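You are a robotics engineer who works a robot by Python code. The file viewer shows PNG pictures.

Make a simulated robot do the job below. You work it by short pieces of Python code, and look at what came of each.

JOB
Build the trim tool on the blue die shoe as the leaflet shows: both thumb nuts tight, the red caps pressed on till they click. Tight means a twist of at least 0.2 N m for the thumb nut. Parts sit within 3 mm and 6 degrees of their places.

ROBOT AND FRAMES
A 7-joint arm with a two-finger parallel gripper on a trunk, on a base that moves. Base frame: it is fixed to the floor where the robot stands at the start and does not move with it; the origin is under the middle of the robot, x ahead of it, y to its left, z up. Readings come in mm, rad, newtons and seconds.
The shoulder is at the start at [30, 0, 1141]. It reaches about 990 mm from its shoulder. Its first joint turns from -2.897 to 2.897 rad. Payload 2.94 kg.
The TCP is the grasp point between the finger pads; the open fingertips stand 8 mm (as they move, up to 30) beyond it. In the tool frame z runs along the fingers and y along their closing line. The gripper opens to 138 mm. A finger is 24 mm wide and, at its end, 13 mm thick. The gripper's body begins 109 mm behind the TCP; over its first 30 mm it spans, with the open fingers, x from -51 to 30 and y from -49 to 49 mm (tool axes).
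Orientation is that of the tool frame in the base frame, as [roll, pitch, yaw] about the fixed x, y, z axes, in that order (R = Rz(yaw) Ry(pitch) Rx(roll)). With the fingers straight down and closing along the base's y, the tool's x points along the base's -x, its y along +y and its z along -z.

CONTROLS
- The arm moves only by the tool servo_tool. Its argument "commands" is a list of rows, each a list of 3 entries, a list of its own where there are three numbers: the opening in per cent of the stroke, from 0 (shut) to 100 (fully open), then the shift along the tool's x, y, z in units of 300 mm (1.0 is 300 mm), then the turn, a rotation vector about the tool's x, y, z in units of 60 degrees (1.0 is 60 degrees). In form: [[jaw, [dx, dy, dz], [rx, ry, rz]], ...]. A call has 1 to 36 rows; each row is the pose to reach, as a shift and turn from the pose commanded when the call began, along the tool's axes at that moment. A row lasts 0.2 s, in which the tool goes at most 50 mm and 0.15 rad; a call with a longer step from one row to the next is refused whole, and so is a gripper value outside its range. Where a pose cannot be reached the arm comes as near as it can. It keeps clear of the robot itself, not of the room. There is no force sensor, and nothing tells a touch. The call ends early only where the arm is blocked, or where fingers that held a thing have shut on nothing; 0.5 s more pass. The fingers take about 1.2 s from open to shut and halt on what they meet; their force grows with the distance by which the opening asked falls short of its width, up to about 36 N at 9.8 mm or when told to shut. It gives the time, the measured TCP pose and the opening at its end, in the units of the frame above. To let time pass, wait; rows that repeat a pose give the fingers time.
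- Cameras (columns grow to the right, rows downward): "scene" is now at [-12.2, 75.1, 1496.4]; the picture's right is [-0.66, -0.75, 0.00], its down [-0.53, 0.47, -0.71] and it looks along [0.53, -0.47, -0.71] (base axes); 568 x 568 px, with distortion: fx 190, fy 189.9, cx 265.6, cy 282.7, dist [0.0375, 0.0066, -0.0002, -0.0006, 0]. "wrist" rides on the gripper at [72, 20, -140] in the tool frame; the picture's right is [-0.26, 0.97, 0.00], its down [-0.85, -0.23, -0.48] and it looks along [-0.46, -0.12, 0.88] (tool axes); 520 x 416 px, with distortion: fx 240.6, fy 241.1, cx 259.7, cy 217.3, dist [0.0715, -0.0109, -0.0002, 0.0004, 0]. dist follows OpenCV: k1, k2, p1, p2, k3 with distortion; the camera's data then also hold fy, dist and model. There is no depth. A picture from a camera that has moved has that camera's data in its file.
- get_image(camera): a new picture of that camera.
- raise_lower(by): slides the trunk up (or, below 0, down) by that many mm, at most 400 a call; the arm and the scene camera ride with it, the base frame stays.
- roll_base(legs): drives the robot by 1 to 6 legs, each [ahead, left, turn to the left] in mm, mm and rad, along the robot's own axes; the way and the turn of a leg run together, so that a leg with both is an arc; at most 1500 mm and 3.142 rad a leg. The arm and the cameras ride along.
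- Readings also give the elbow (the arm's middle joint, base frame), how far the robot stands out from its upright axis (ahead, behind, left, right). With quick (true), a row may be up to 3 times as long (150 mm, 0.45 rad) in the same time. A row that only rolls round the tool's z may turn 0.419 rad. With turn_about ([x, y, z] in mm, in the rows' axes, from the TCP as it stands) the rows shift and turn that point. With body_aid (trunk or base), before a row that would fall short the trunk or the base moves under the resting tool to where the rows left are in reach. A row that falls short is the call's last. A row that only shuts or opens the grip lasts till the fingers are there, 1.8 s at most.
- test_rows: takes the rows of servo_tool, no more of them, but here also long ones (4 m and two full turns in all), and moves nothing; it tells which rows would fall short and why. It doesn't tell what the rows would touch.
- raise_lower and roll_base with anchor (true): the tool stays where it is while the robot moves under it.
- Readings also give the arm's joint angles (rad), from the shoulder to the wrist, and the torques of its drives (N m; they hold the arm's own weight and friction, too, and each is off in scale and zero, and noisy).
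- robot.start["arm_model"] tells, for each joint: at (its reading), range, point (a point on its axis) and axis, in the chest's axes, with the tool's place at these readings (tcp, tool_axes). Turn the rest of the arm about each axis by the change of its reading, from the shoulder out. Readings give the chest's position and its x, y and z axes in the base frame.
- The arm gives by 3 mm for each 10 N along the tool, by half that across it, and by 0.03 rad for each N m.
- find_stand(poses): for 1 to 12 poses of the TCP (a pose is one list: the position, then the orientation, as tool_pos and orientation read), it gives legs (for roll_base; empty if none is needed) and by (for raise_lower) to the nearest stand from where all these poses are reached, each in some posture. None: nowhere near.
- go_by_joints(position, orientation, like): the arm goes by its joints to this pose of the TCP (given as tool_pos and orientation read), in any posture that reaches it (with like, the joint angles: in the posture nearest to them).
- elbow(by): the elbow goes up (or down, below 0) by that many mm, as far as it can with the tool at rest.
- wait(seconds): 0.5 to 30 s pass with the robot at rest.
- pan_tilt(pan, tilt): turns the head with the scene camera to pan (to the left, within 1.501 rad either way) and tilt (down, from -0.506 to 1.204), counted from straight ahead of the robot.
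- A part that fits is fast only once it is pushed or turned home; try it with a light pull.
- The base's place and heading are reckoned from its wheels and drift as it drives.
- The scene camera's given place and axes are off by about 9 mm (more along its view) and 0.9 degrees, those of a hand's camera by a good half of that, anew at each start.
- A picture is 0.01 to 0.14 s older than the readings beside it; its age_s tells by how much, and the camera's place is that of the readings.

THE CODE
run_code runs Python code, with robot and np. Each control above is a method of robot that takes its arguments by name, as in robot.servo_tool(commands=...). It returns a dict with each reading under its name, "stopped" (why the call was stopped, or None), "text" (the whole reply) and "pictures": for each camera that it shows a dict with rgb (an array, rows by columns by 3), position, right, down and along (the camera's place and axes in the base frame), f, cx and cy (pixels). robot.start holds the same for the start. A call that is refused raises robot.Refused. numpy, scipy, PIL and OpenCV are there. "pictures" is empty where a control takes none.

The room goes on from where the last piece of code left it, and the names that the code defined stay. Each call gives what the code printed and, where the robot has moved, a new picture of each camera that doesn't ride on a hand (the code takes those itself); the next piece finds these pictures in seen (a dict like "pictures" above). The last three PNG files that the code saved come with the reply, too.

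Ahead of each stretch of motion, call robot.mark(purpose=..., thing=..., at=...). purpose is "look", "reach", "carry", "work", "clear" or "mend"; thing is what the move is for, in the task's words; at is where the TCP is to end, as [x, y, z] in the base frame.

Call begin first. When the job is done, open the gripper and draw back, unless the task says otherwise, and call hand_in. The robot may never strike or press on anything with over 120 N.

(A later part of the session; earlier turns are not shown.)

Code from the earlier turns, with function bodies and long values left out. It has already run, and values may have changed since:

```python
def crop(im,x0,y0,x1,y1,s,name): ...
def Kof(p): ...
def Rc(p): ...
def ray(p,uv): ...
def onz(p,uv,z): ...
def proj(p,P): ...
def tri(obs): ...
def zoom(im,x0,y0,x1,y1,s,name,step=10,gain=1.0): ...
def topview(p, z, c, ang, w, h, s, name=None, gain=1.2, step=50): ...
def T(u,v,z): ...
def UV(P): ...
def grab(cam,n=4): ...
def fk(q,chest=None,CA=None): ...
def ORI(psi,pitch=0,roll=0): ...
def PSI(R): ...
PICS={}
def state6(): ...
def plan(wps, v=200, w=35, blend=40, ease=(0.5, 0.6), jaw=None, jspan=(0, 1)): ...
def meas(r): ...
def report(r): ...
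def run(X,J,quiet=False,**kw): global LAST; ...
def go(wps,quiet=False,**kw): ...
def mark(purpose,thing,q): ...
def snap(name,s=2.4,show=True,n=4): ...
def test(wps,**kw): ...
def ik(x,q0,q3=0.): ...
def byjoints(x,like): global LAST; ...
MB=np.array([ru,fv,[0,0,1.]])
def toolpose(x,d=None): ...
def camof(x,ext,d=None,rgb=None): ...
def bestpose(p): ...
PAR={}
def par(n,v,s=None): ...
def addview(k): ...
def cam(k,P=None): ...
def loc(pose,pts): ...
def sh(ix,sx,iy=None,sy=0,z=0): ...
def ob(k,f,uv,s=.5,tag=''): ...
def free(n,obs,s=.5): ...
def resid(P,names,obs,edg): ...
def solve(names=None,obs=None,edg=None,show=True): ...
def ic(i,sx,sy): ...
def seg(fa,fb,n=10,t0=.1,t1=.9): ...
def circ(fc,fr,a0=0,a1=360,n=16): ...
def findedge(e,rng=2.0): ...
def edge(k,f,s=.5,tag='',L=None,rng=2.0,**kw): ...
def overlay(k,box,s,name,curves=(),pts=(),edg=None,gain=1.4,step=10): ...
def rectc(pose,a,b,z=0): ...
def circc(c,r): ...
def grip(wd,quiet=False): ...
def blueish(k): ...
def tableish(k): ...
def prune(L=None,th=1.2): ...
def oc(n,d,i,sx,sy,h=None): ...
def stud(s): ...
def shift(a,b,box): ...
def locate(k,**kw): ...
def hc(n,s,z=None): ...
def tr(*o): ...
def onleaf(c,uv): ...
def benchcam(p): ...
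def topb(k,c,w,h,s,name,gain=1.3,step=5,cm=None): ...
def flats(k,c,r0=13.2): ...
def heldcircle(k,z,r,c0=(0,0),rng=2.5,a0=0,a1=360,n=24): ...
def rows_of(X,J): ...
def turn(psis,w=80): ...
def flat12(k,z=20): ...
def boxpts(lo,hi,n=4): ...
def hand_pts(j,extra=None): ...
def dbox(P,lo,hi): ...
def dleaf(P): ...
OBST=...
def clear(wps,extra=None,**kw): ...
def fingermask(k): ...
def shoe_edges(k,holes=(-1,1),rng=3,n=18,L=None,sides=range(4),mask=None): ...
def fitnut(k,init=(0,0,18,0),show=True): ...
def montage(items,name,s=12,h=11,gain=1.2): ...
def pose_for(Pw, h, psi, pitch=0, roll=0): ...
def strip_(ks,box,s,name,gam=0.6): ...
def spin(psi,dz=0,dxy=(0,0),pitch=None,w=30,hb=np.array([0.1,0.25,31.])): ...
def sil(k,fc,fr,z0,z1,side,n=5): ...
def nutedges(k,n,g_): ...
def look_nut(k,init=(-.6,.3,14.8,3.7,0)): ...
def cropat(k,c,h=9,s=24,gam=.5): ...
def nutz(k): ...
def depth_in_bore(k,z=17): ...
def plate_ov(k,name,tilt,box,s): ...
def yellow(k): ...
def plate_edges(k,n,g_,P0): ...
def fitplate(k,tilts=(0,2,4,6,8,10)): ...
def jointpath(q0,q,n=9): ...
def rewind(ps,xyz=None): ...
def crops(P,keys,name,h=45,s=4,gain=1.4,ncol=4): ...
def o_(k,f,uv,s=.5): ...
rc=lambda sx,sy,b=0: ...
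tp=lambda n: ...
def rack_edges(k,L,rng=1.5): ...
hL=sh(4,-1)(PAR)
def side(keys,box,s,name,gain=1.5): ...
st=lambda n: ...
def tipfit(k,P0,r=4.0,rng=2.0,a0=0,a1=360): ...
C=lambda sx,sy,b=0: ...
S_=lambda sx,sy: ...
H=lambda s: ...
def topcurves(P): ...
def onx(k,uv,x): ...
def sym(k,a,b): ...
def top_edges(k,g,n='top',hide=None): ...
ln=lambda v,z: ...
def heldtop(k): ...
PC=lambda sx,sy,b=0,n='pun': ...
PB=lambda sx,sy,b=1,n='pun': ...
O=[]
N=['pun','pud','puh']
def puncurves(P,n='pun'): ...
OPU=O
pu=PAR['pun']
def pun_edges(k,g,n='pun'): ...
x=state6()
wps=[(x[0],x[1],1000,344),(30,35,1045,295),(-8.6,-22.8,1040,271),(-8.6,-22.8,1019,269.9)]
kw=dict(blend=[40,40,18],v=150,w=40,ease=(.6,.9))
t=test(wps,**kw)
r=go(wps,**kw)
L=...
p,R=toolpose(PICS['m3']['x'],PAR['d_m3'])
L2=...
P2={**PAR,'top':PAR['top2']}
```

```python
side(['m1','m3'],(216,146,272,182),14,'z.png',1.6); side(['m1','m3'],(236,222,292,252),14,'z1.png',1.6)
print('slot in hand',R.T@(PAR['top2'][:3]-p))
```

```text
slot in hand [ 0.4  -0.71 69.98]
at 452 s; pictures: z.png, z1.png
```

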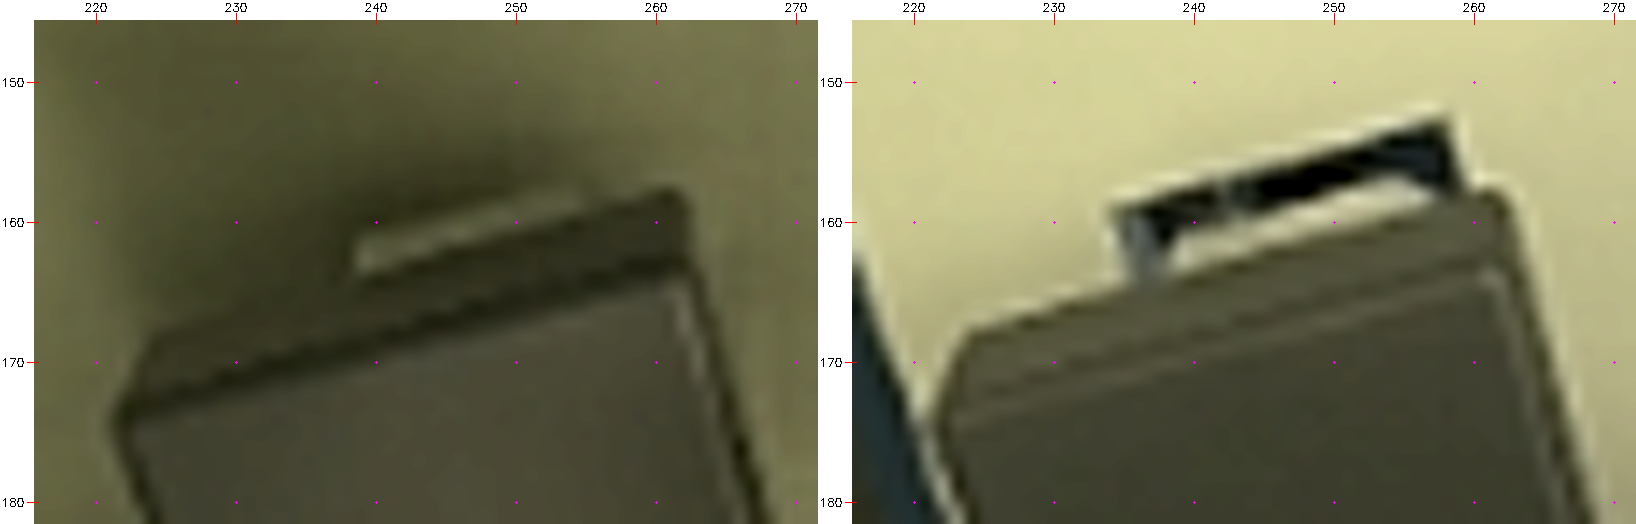

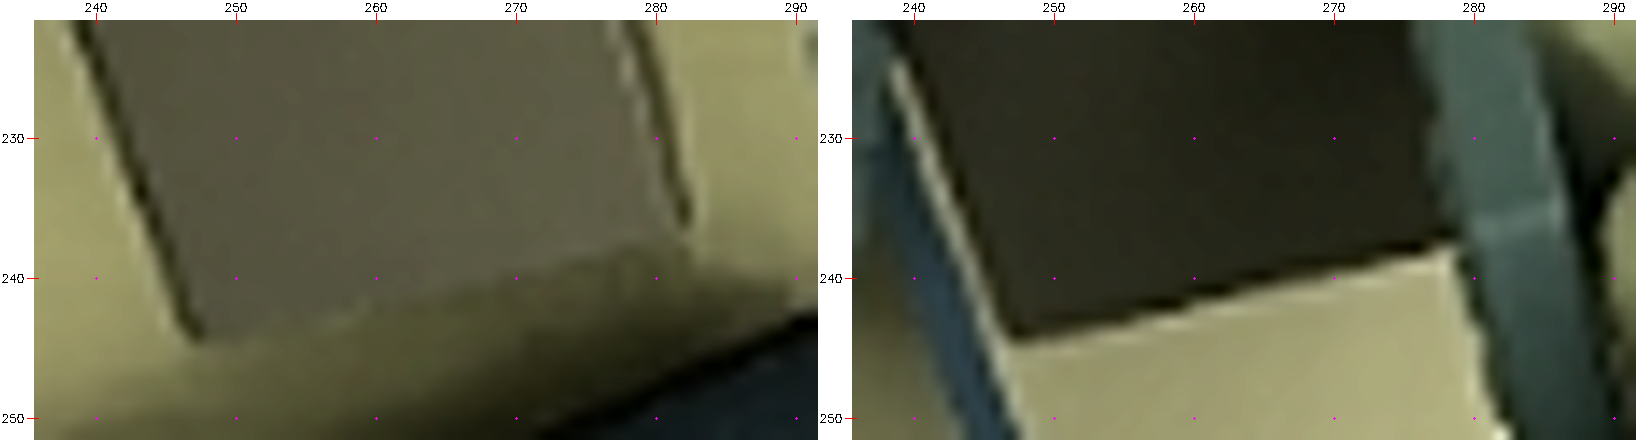

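```python
x=state6(); wps=[(x[0],x[1]+1.0,1016,269.9),(x[0],x[1]+.7,980,269.9)]
r=go(wps,v=26,ease=(.6,.6),blend=2); print(r['chest axes'][2])
snap('m4'); locate('m4'); side(['m3','m4'],(216,146,272,182),14,'z.png',1.6)
par('top3',PAR['top2'],[1,1,2,.4,.5,.3])
for g in(2.5,1.2):
    L=top_edges('m4',g,'top3',hide=1)[:5]; solve(['top3'],[],L,show=False); prune(L,.9); solve(['top3'],[],L,show=g<2)
```

```text
t 454.4 stopped None jaw 30.1 
 cmd  [ -8.6 -22.1 980.  269.9   0.    0. ] 
 meas [ -8.48 -22.72 983.2  270.01  -0.06  -0.09] 
 fk   [ -7.32 -22.36 982.44 270.01  -0.11  -0.14] 
 q [0.796, 0.182, 1.328, 2.388, -0.267, 0.731, -0.846] tau [0.63, -5.02, 1.92, -4.45, 0.07, -0.47, 0.08] 
 chest [69.5, -360.3, 1141.2] elbow [ 155.94 -220.27 1495.  ]
[-0.0007, -0.0001, 1.0]
m4 n 13 tool [ -7.78 -21.62 982.95] [269.98  -0.08  -0.05] d [-0.16  0.8  -0.09  0.03  0.01 -0.02] true-cmd [0.82 0.48 2.95]
rms 0.394
  top3 [ -7.16 -22.41 948.6   -0.11   0.1    0.34] +- [0.18 0.12 0.26 0.08 0.43 0.19]
at 454 s; pictures: scene, w_m4.png, z.png
```

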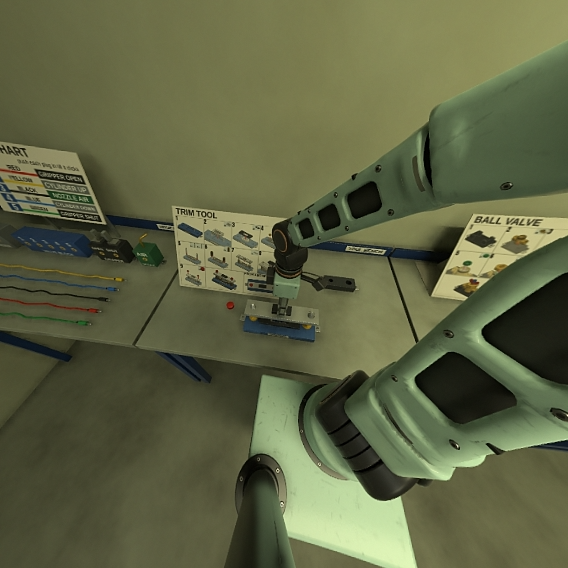

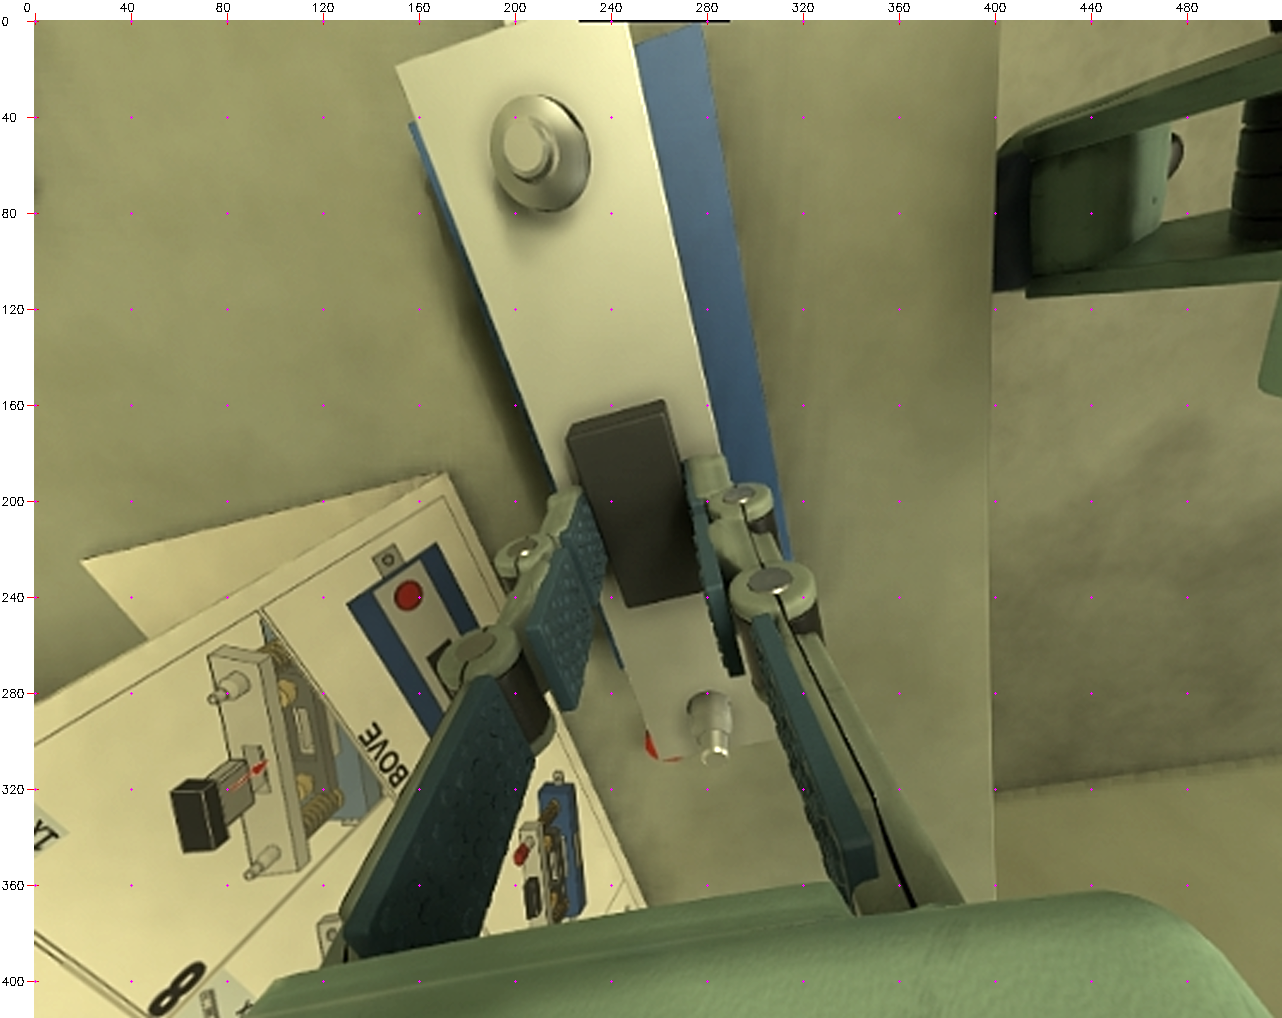

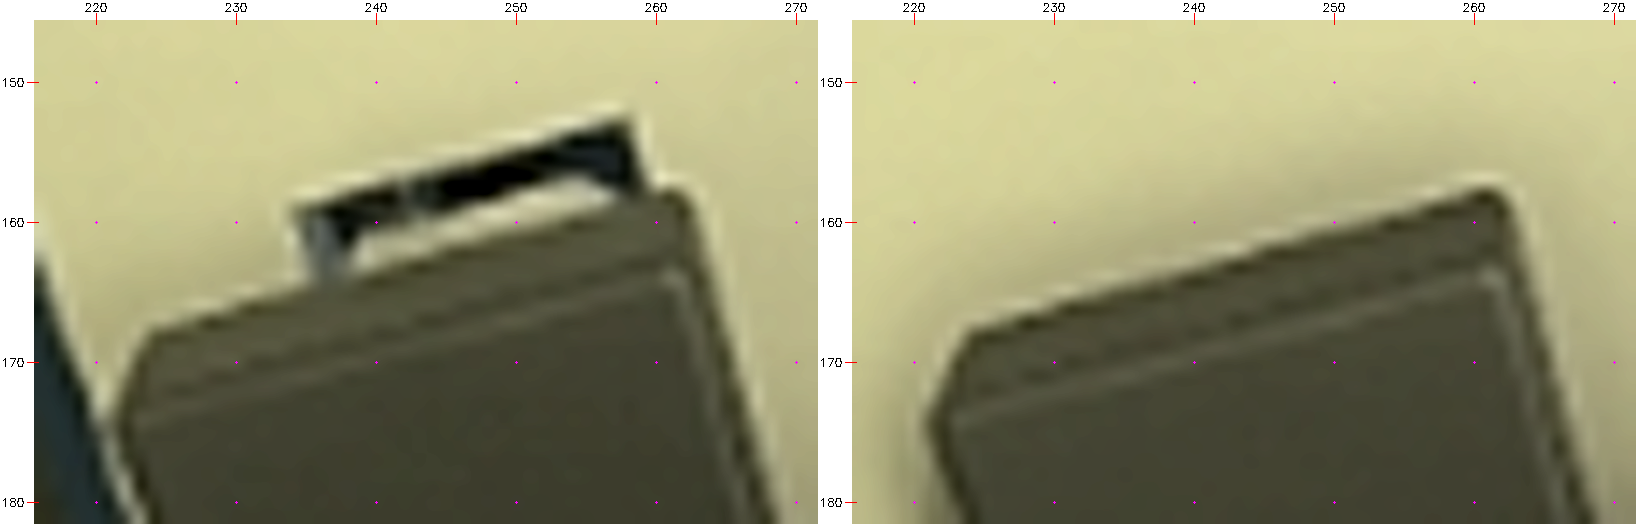

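```python
overlay('k1',(395,312,500,375),12,'z.png',curves=puncurves(PAR),edg=[],gain=1.8)
overlay('h4',(45,232,115,305),12,'z1.png',curves=puncurves(PAR),edg=[],gain=1.8)
for k in ('k1','h4','b1','c1','l1','k4'):
    a=proj(cam(k),PAR['pun'][:3]-[0,0,13])[0]; b=proj(cam(k),PAR['pun'][:3]-[0,0,14])[0]; print(k,a,b-a)
s=grab('scene'); zoom(s['rgb'],235,285,330,345,14,'z2.png',10,1.6)
```

```text
k1 [444.27 353.89] [-0.68 -0.97]
h4 [ 79.11 271.95] [ 0.58 -0.57]
b1 [245.88 368.62] [ 0.05 -0.91]
c1 [ 95.32 277.73] [ 0.71 -0.81]
l1 [546.02 256.57] [-1.19 -0.69]
k4 [106.66 203.18] [ 0.68 -0.51]
at 454 s; pictures: z.png, z1.png, z2.png
```

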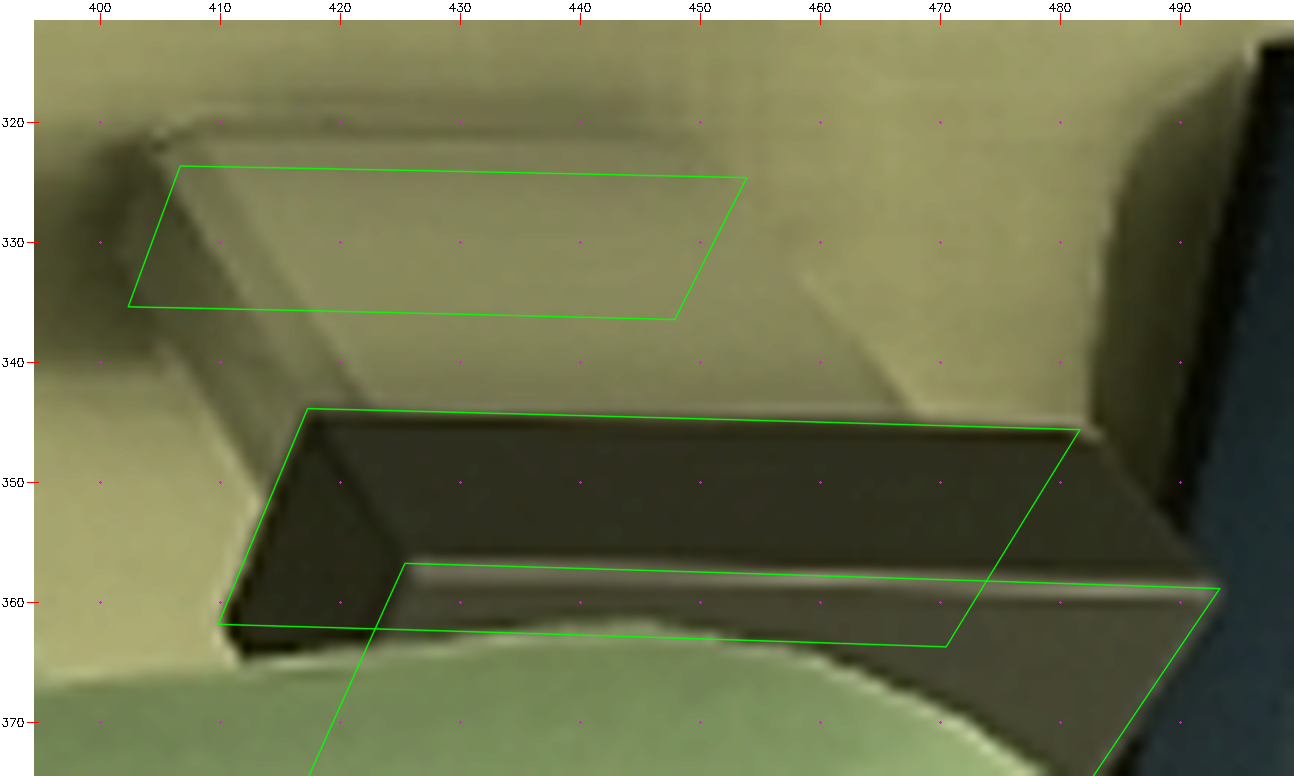

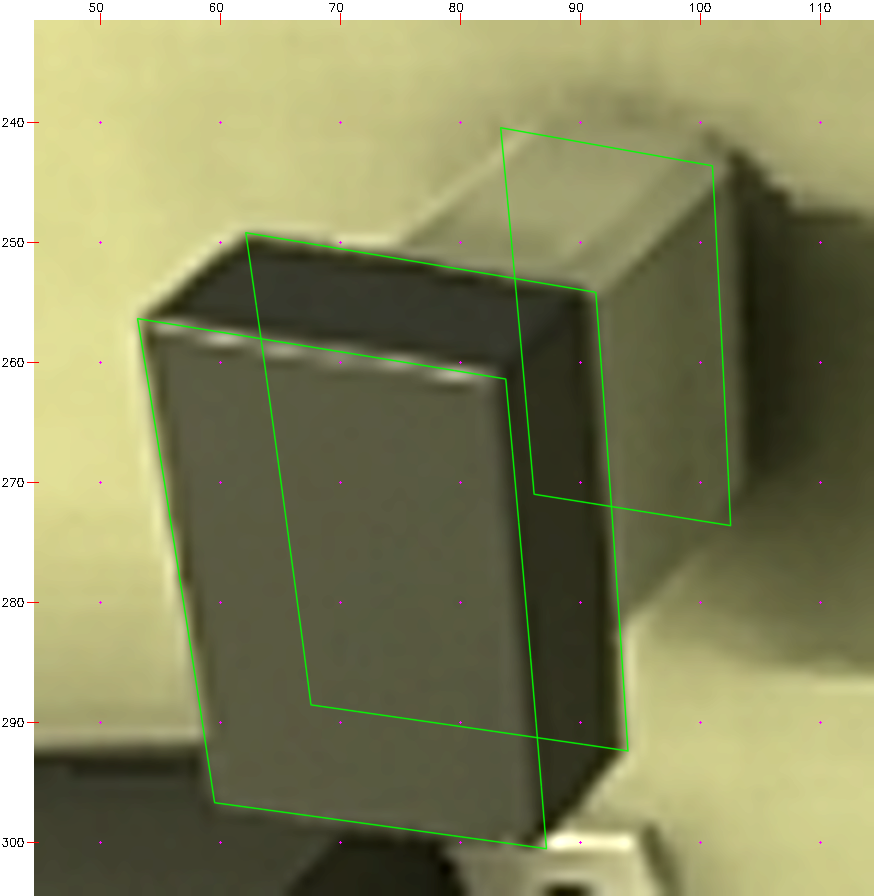

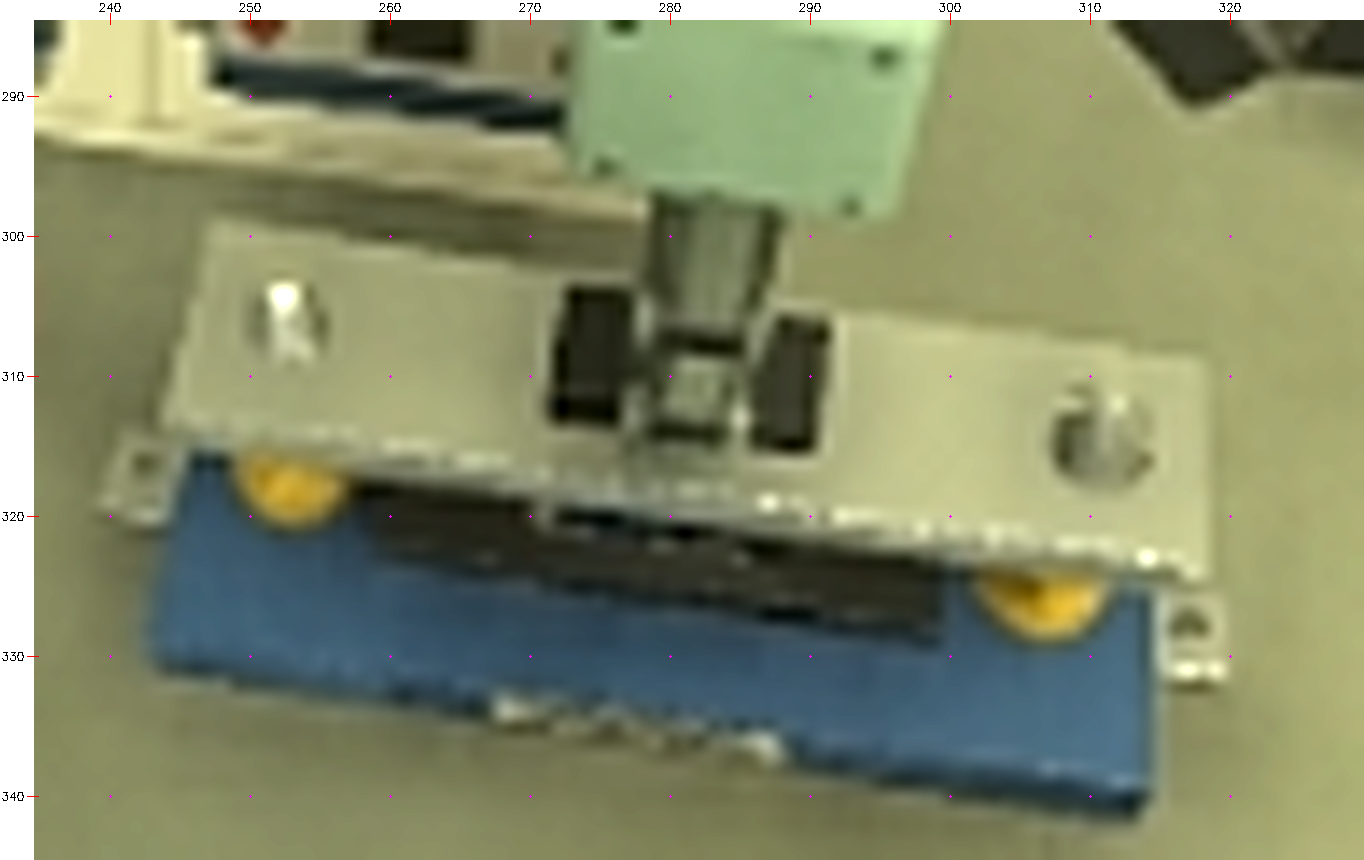

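```python
for k in('l5','l6','m3','m4'):
    a=tipfit(k,(86.2,-22.7,975)); b=tipfit(k,(-102,-22.3,975)); print(k,a,b,a[0][0]-b[0][0],meas(PICS[k]['r'])[:3],PICS[k]['r']['joint torques'])
side(['l4','l5','l6'],(250,280,320,330),7,'z.png'); side(['l4','l5','l6'],(130,0,255,85),4,'z1.png',1.0)
locate('m1'); overlay('m1',(170,280,350,385),8,'z2.png',curves=topcurves({**PAR,'top':PAR['top2'],'tph':np.array([14.])})[:2],edg=[],gain=1.6)
```

```text
l5 (array([ 86.22, -22.81,   4.04]), 16) (array([-102.23,  -22.47,    3.76]), 15) 188.4432500765764 [ -8.3  -22.98 968.5 ] [0.79, -8.81, 2.47, -5.61, 0.12, 0.05, 0.05]
l6 (array([ 86.04, -22.98,   4.34]), 16) (array([-102.21,  -22.62,    4.12]), 13) 188.25196452915105 [ -9.77 -22.13 966.7 ] [0.44, -8.08, 2.16, -4.96, 0.05, 0.16, 0.09]
m3 (array([ 86.06, -22.81,   4.02]), 17) (array([-101.23,  -21.61,    4.26]), 13) 187.28986470091255 [  -9.5   -24.33 1019.8 ] [0.56, 1.92, 1.69, -7.08, -0.1, 0.25, 0.12]
m4 (array([ 86.23, -22.9 ,   3.99]), 17) (array([-100.9 ,  -22.51,    3.69]), 13) 187.1307839994628 [ -8.48 -22.72 983.2 ] [0.63, -5.02, 1.92, -4.45, 0.07, -0.47, 0.08]
m1 n 0 tool [108.49  98.78 924.91] [345.83   0.15  -0.01] d [0. 0. 0. 0. 0. 0.] true-cmd [0.16 0.27 0.91]
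at 454 s; pictures: z.png, z1.png, z2.png
```

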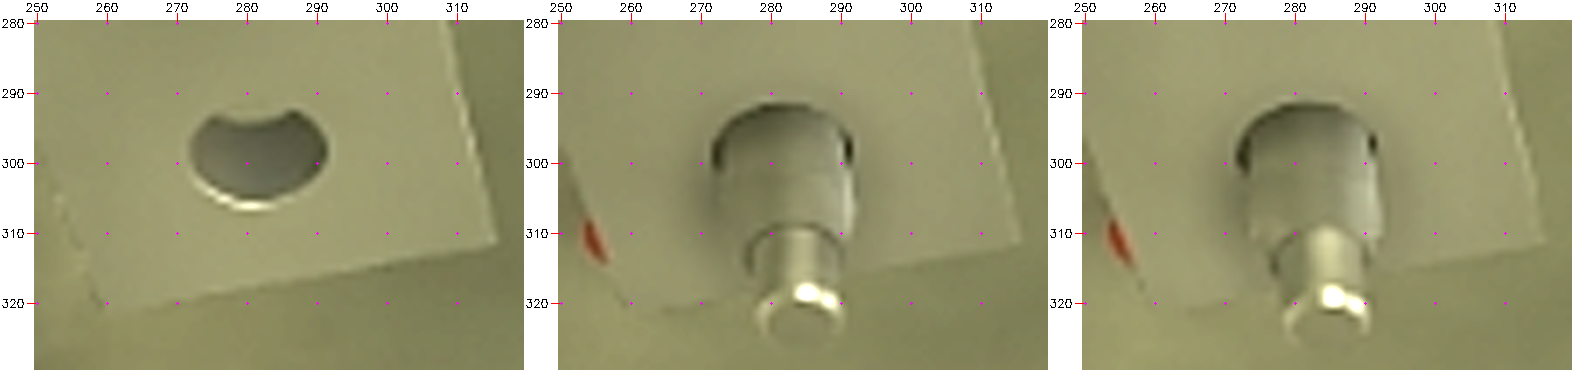

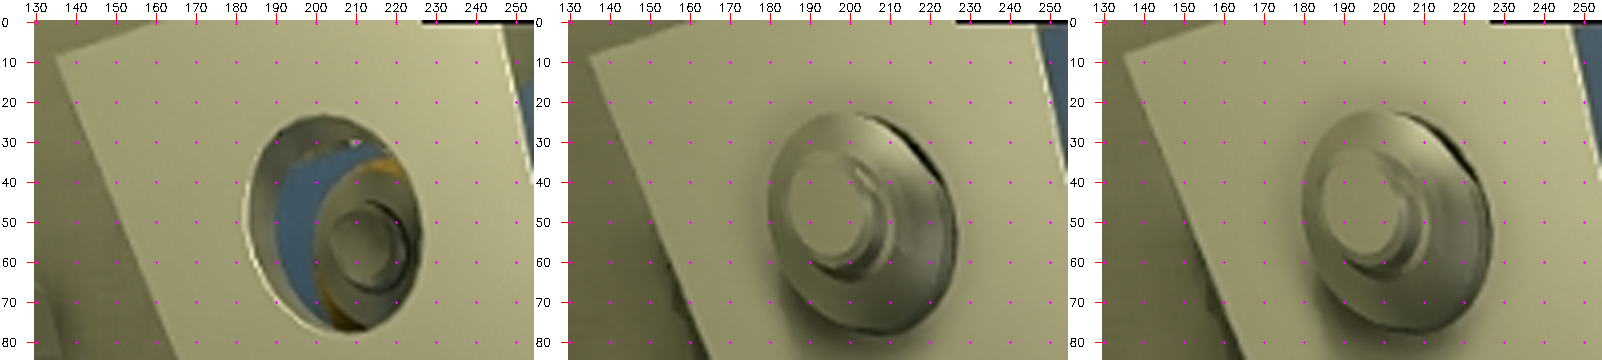

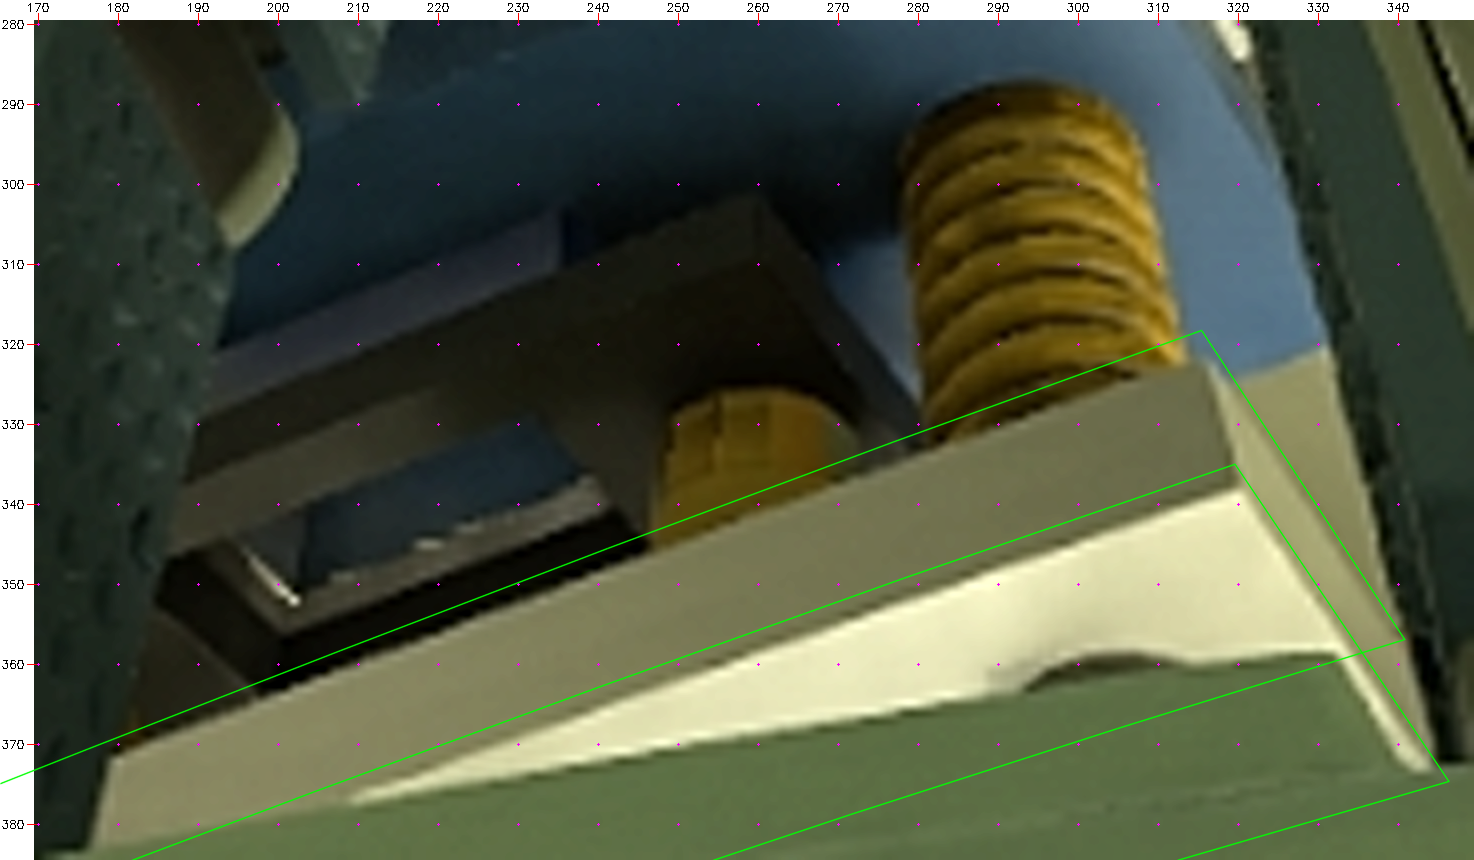

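```python
PAR['d_m1']=np.array([-.29,-.08,-1.19,0,0,0])
par('c1',[-201,19.4]); par('c2',[-91.3,348]); par('cd',[871,13,859])
def hull(k,n,m=28):
    c=cam(k); d=c['position'][:2]-PAR[n]; a0=np.degrees(np.arctan2(d[1],d[0]))
    return [circ(lambda P:np.r_[P[n],P['cd'][0]],lambda P:P['cd'][1],a0+95,a0+265,10),circ(lambda P:np.r_[P[n],P['cd'][2]],lambda P:P['cd'][1],a0-75,a0+75,8)]
V=[('c1',k) for k in('h4','a2','a3','g0','k3','m1')]+[('c2',k) for k in('h1','h2','d1','d2','k3','k4','g0')]
for g in(2.5,1.2):
    L=[]
    for n,k in V:
        for f in hull(k,n): edge(k,f,L=L,rng=g,w=.5)
    solve(['c1','c2','cd'],[],L,show=False); prune(L,.9); solve(['c1','c2','cd'],[],L,show=g<2)
capc=lambda n:[circ(lambda P:np.r_[P[n],P['cd'][i]],lambda P:P['cd'][1],0,359,40)(PAR) for i in(0,2)]
montage([(k,capc(n),np.r_[PAR[n],866]) for n,k in V],'z.png',s=6,h=24)
zoom(PICS['h4']['rgb'][::-1,::-1].copy(),0,85,200,175,8,'z1.png',20,1.4)
zoom(np.rot90(PICS['l5']['rgb'][260:400,20:170],-1).copy(),0,0,140,150,8,'z2.png',20,1.2)
```

```text
rms 0.565
  c1 [-200.62   19.2 ] +- [0.13 0.1 ]
  c2 [-89.97 347.97] +- [0.15 0.14]
  cd [871.1   13.8  859.02] +- [0.15 0.09 0.17]
at 454 s; pictures: z.png, z1.png, z2.png
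```

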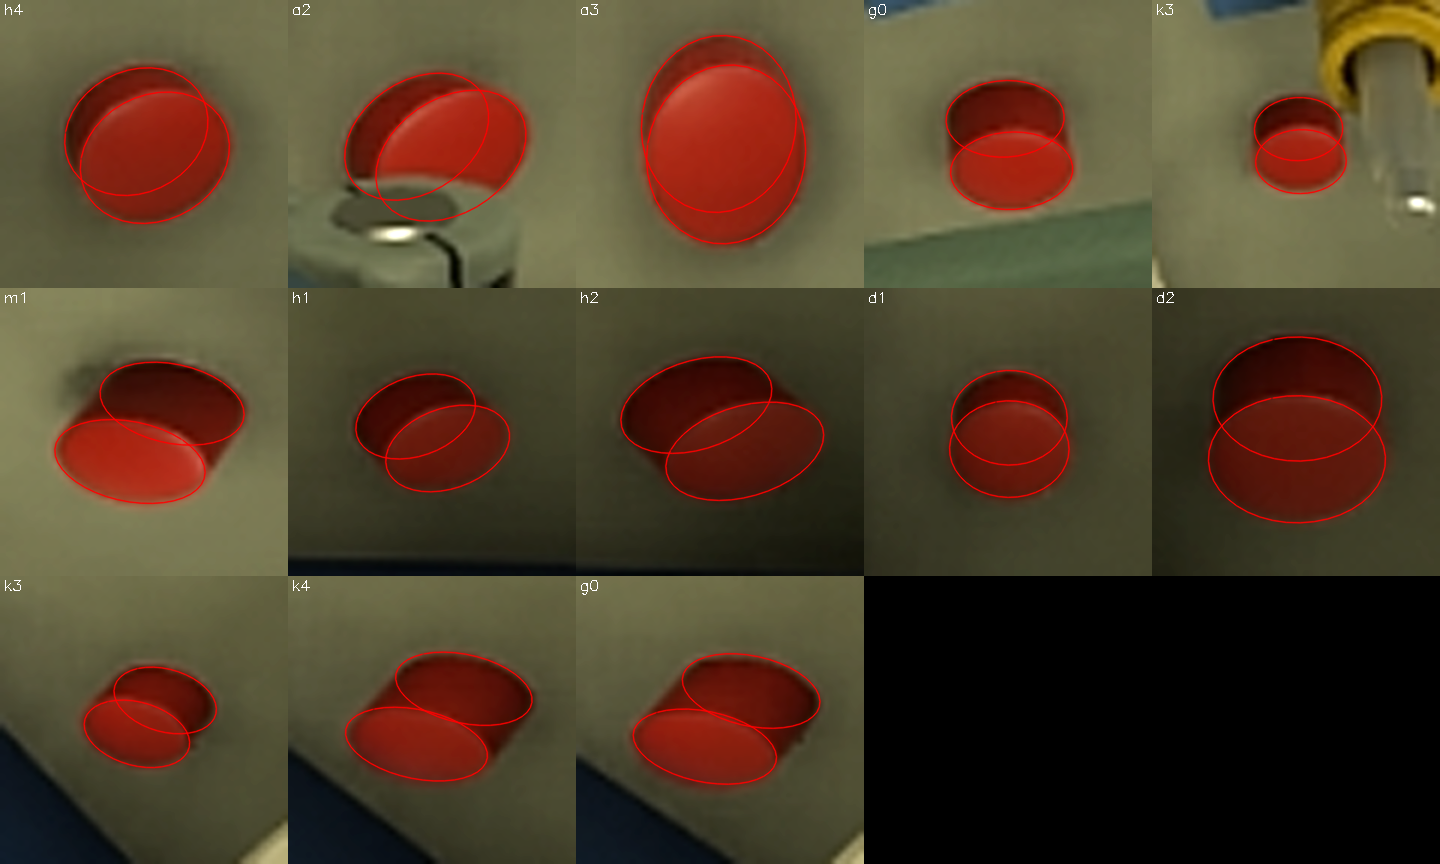

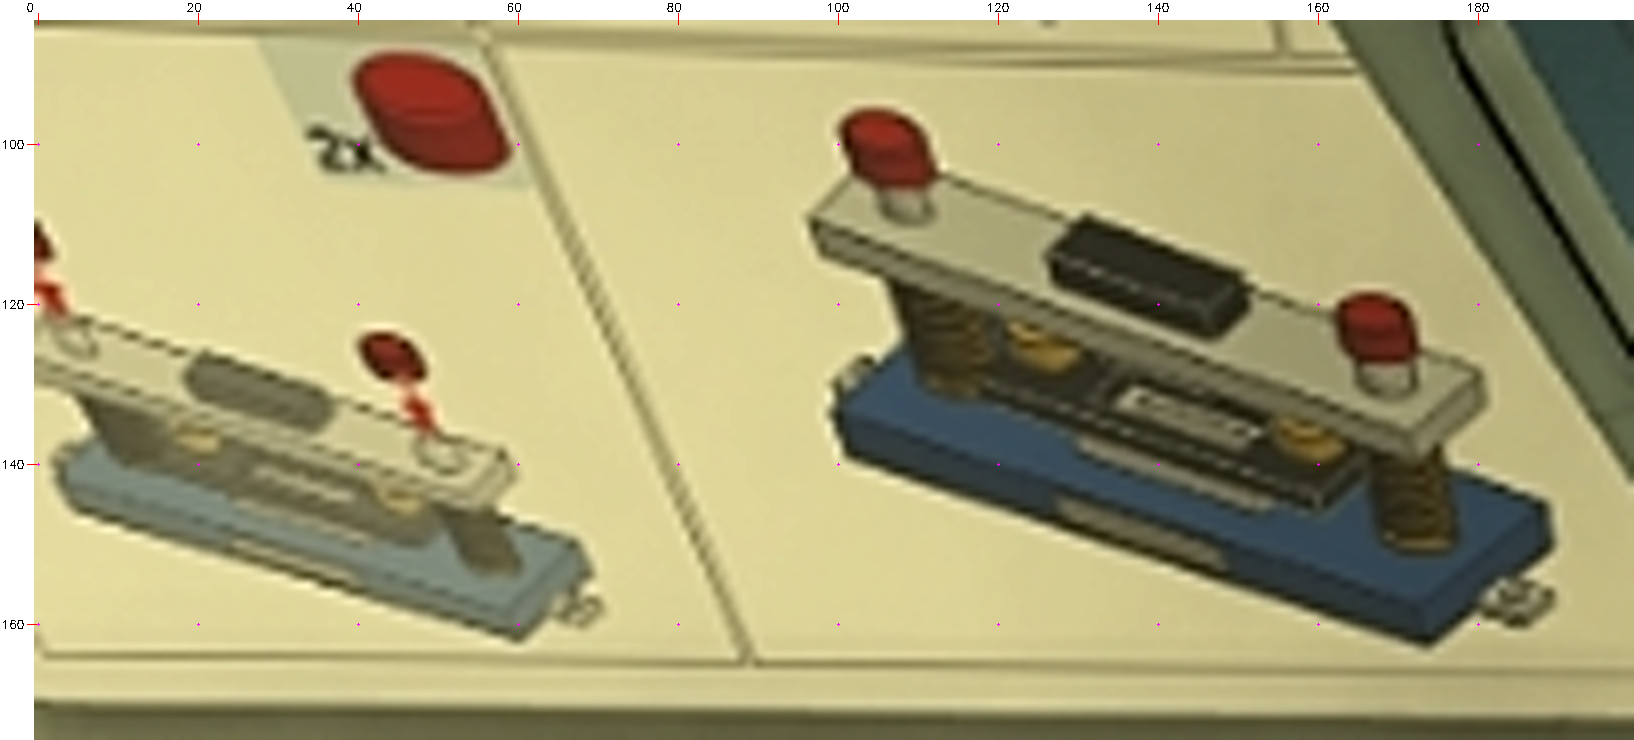

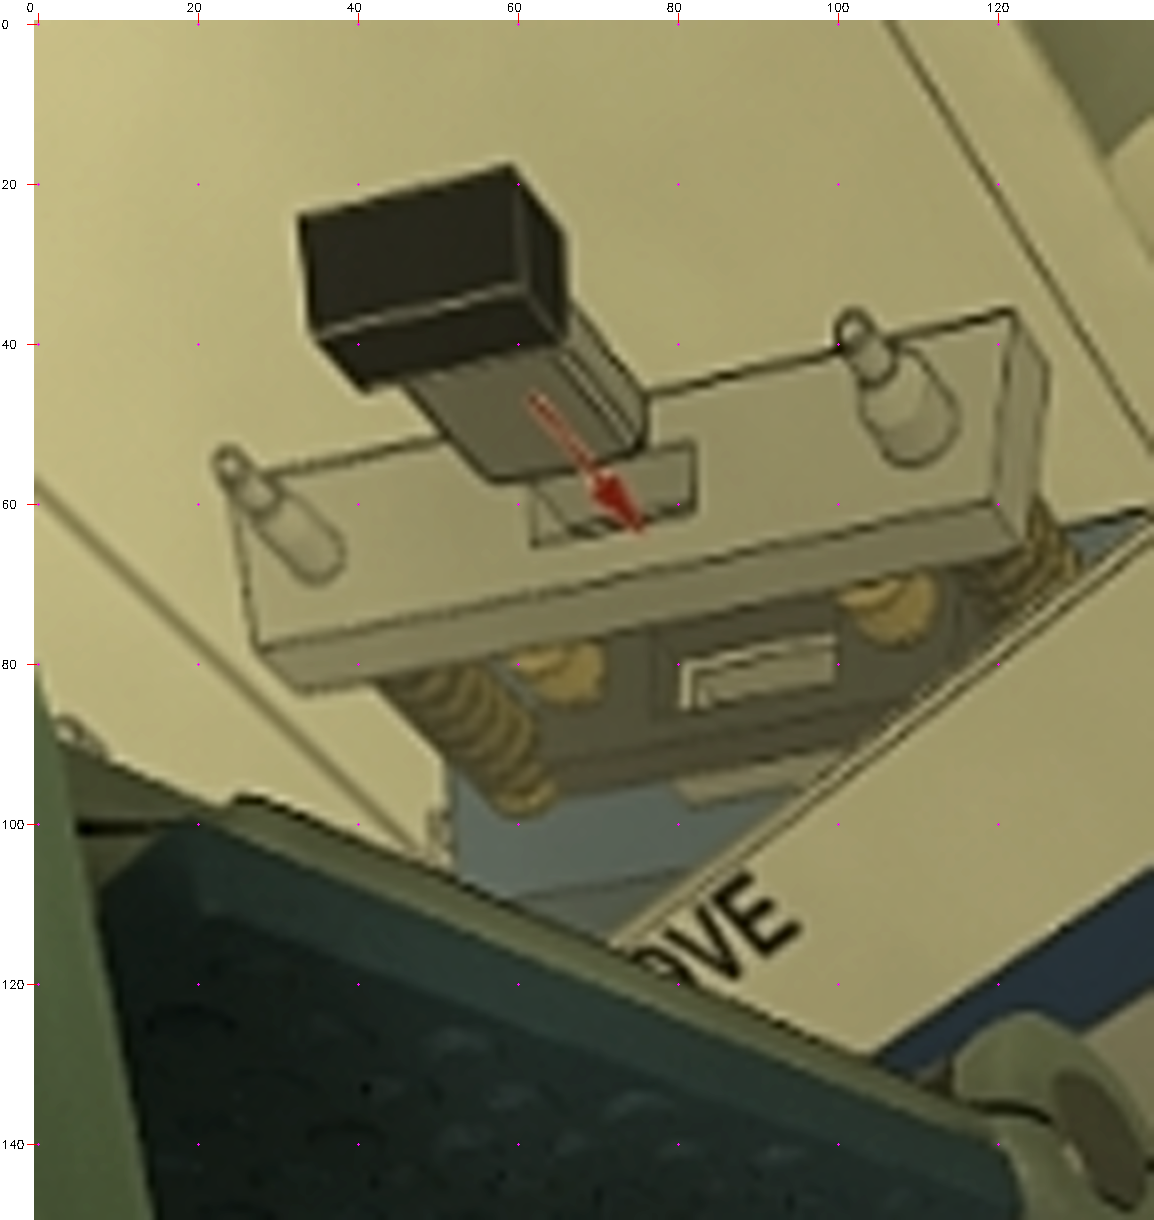

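```python
x=state6(); mark('clear','punch',(x[0],x[1],1025))
run(np.array([[x[0],x[1],982.8,x[3],0,0]]),np.array([0.]),quiet=True); grip(44,quiet=True)
snap('m5',show=False); locate('m5')
OBST['punch']=lambda P:dbox(P,(-39,-38,936),(24,-7,964))
c1=PAR['c1']; mark('reach','first red cap',(c1[0],c1[1],891))
wps=[(x[0],x[1],1028,270),(c1[0]-.2,c1[1]-.6,1026,270),(c1[0]-.2,c1[1]-.6,891,270)]
kw=dict(blend=[22,42],v=170,w=40,ease=(.5,1.0))
t=test(wps,**kw); clear(wps,**kw); assert 'every' in t['text']
r=go(wps,**kw); snap('n1'); addview('n1'); print(PICS['n1']['x'])
print(heldcircle('n1',20,13.8,(0,0),a0=110,a1=280),heldcircle('n1',32,13.8,(0,0),a0=-60,a1=90))
```

```text
m5 n 12 tool [ -7.93 -21.47 982.73] [269.93  -0.02  -0.02] d [ 0.11  0.19  0.    0.01 -0.01 -0.01] true-cmd [ 0.67  0.63 -0.07]
15 every row is in reach 
clearance {'leaflet': (17, [-201.0, 19.0, 894.0, 270.0]), 'tool': (36, [-9.0, -22.0, 983.0, 270.0]), 'pilLeft': (21, [-119.0, 1.0, 1027.0, 270.0]), 'top': (2, [-9.0, -22.0, 983.0, 270.0]), 'punch': (0, [-9.0, -22.0, 983.0, 270.0])}
t 460.5 stopped None jaw 44.6 
 cmd  [-200.82   18.6   891.    270.      0.      0.  ] 
 meas [-200.21   20.23  890.    270.01   -0.06   -0.09] 
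 fk   [-200.2    18.11  890.63  270.06   -0.12   -0.14] 
 q [-0.532, 0.59, 0.339, 1.957, -0.311, 0.648, -0.508] tau [-0.2, -22.75, 1.97, -4.94, -0.02, 0.02, 0.1] 
 chest [69.5, -358.8, 1141.6] elbow [   2.94 -106.27 1424.1 ]
[-200.03   19.58  890.64  270.01   -0.08   -0.09]
(array([-1.48,  0.92, 14.02]), 24) (array([-1.03,  1.01, 13.57]), 20)
at 460 s; pictures: scene, w_n1.png
```

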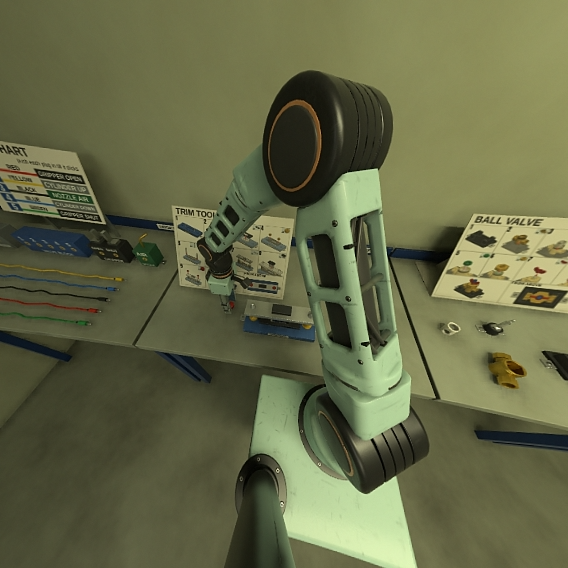

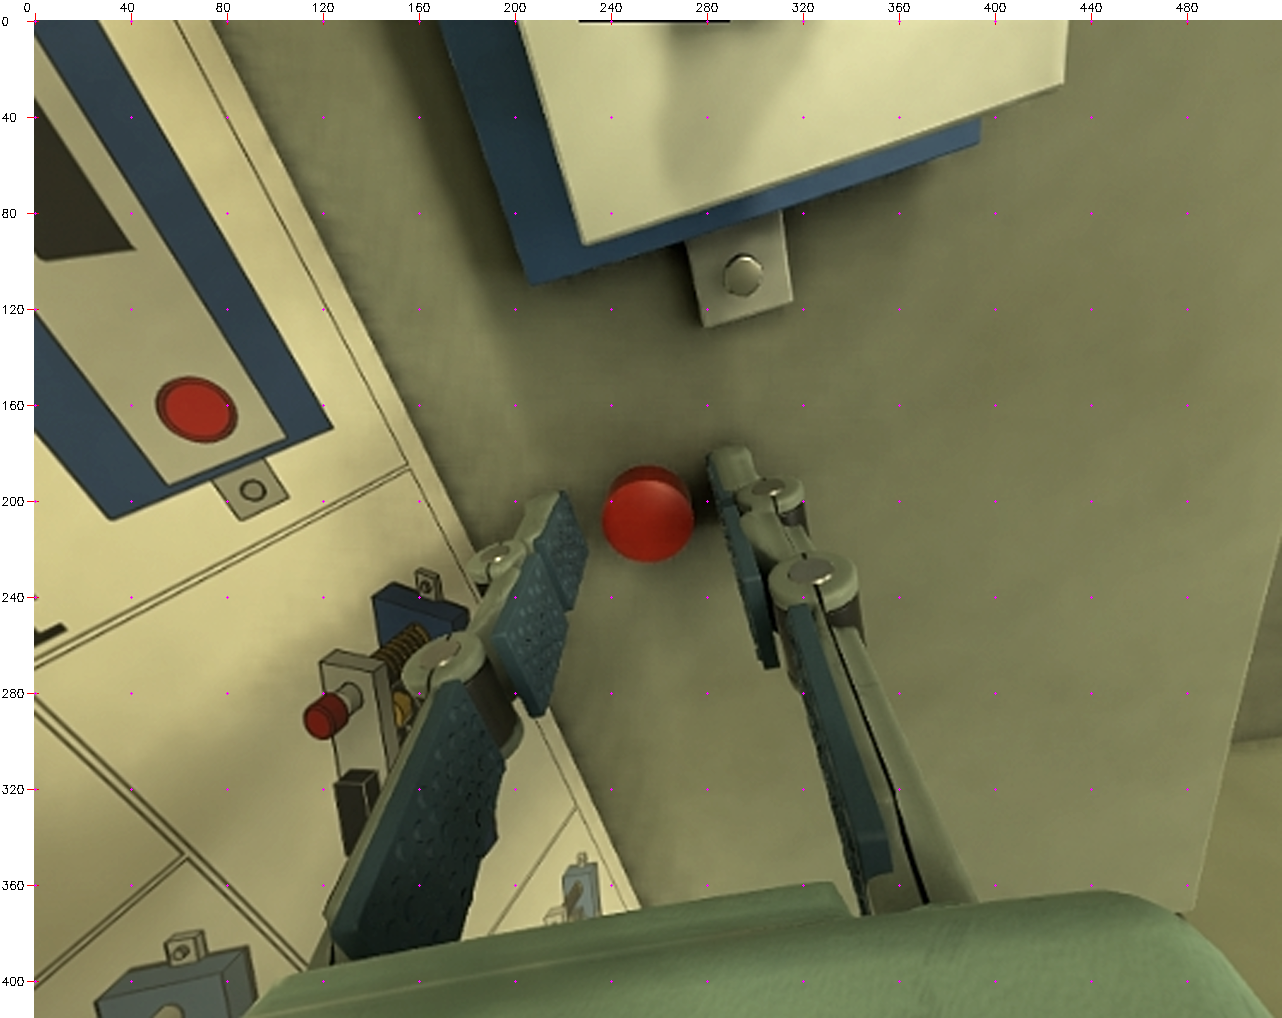

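```python
locate('n1')
r=grip(0,quiet=True); print(r['gripper_width']); snap('n2',show=False); assert 24<r['gripper_width']<30
mark('carry','first red cap',(hL[0],hL[1],998)); x=state6()
wps=[(x[0],x[1],1022,270),(hL[0]-20,hL[1]-.2,1016,270)]
kw=dict(blend=[50],v=150,w=40,ease=(.5,.8))
t=test(wps,**kw); clear(wps,**kw); assert 'every' in t['text']
r=go(wps,**kw); snap('n3'); p,R=locate('n3'); print(tipfit('n3',(-102,-22.3,975)))
print(heldcircle('n3',20,13.8,(-1,0),a0=130,a1=250),heldcircle('n3',32,13.8,(-1,0),a0=-55,a1=60))
zoom(PICS['n3']['rgb'],215,150,295,232,12,'z.png',10,1.3)
```

```text
n1 n 15 tool [-199.43   19.88  890.69] [270.01  -0.08  -0.09] d [ 0.6   0.3   0.05  0.   -0.01  0.  ] true-cmd [ 1.39  1.28 -0.31]
27.6
10 every row is in reach 
clearance {'leaflet': (26, [-201.0, 19.0, 895.0, 270.0]), 'pilLeft': (10, [-125.0, -21.0, 1016.0, 270.0]), 'sprL': (49, [-129.0, -19.0, 1016.0, 270.0]), 'top': (35, [-129.0, -19.0, 1016.0, 270.0])}
t 463.7 stopped None jaw 27.6 
 cmd  [-122.05  -22.56 1016.    270.      0.      0.  ] 
 meas [-121.58  -21.36 1015.8   270.01   -0.06   -0.09] 
 fk   [-122.44  -22.44 1017.06  269.92   -0.04    0.03] 
 q [-0.335, 0.148, 0.436, 2.154, -0.084, 0.855, -0.752] tau [0.8, -15.34, 1.11, -5.71, 0.12, 0.12, 0.06] 
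 chest [69.6, -358.7, 1141.6] elbow [  84.14 -218.25 1492.8 ]
n3 n 17 tool [-121.66  -22.19 1016.15] [269.98  -0.07  -0.03] d [-0.35  0.07  0.08  0.    0.03  0.01] true-cmd [0.39 0.37 0.15]
(array([-102.01,  -22.12,    4.46]), 17)
(array([-0.99,  0.16, 13.9 ]), 24) (array([-0.62,  0.34, 13.57]), 23)
at 464 s; pictures: scene, w_n3.png, z.png
```

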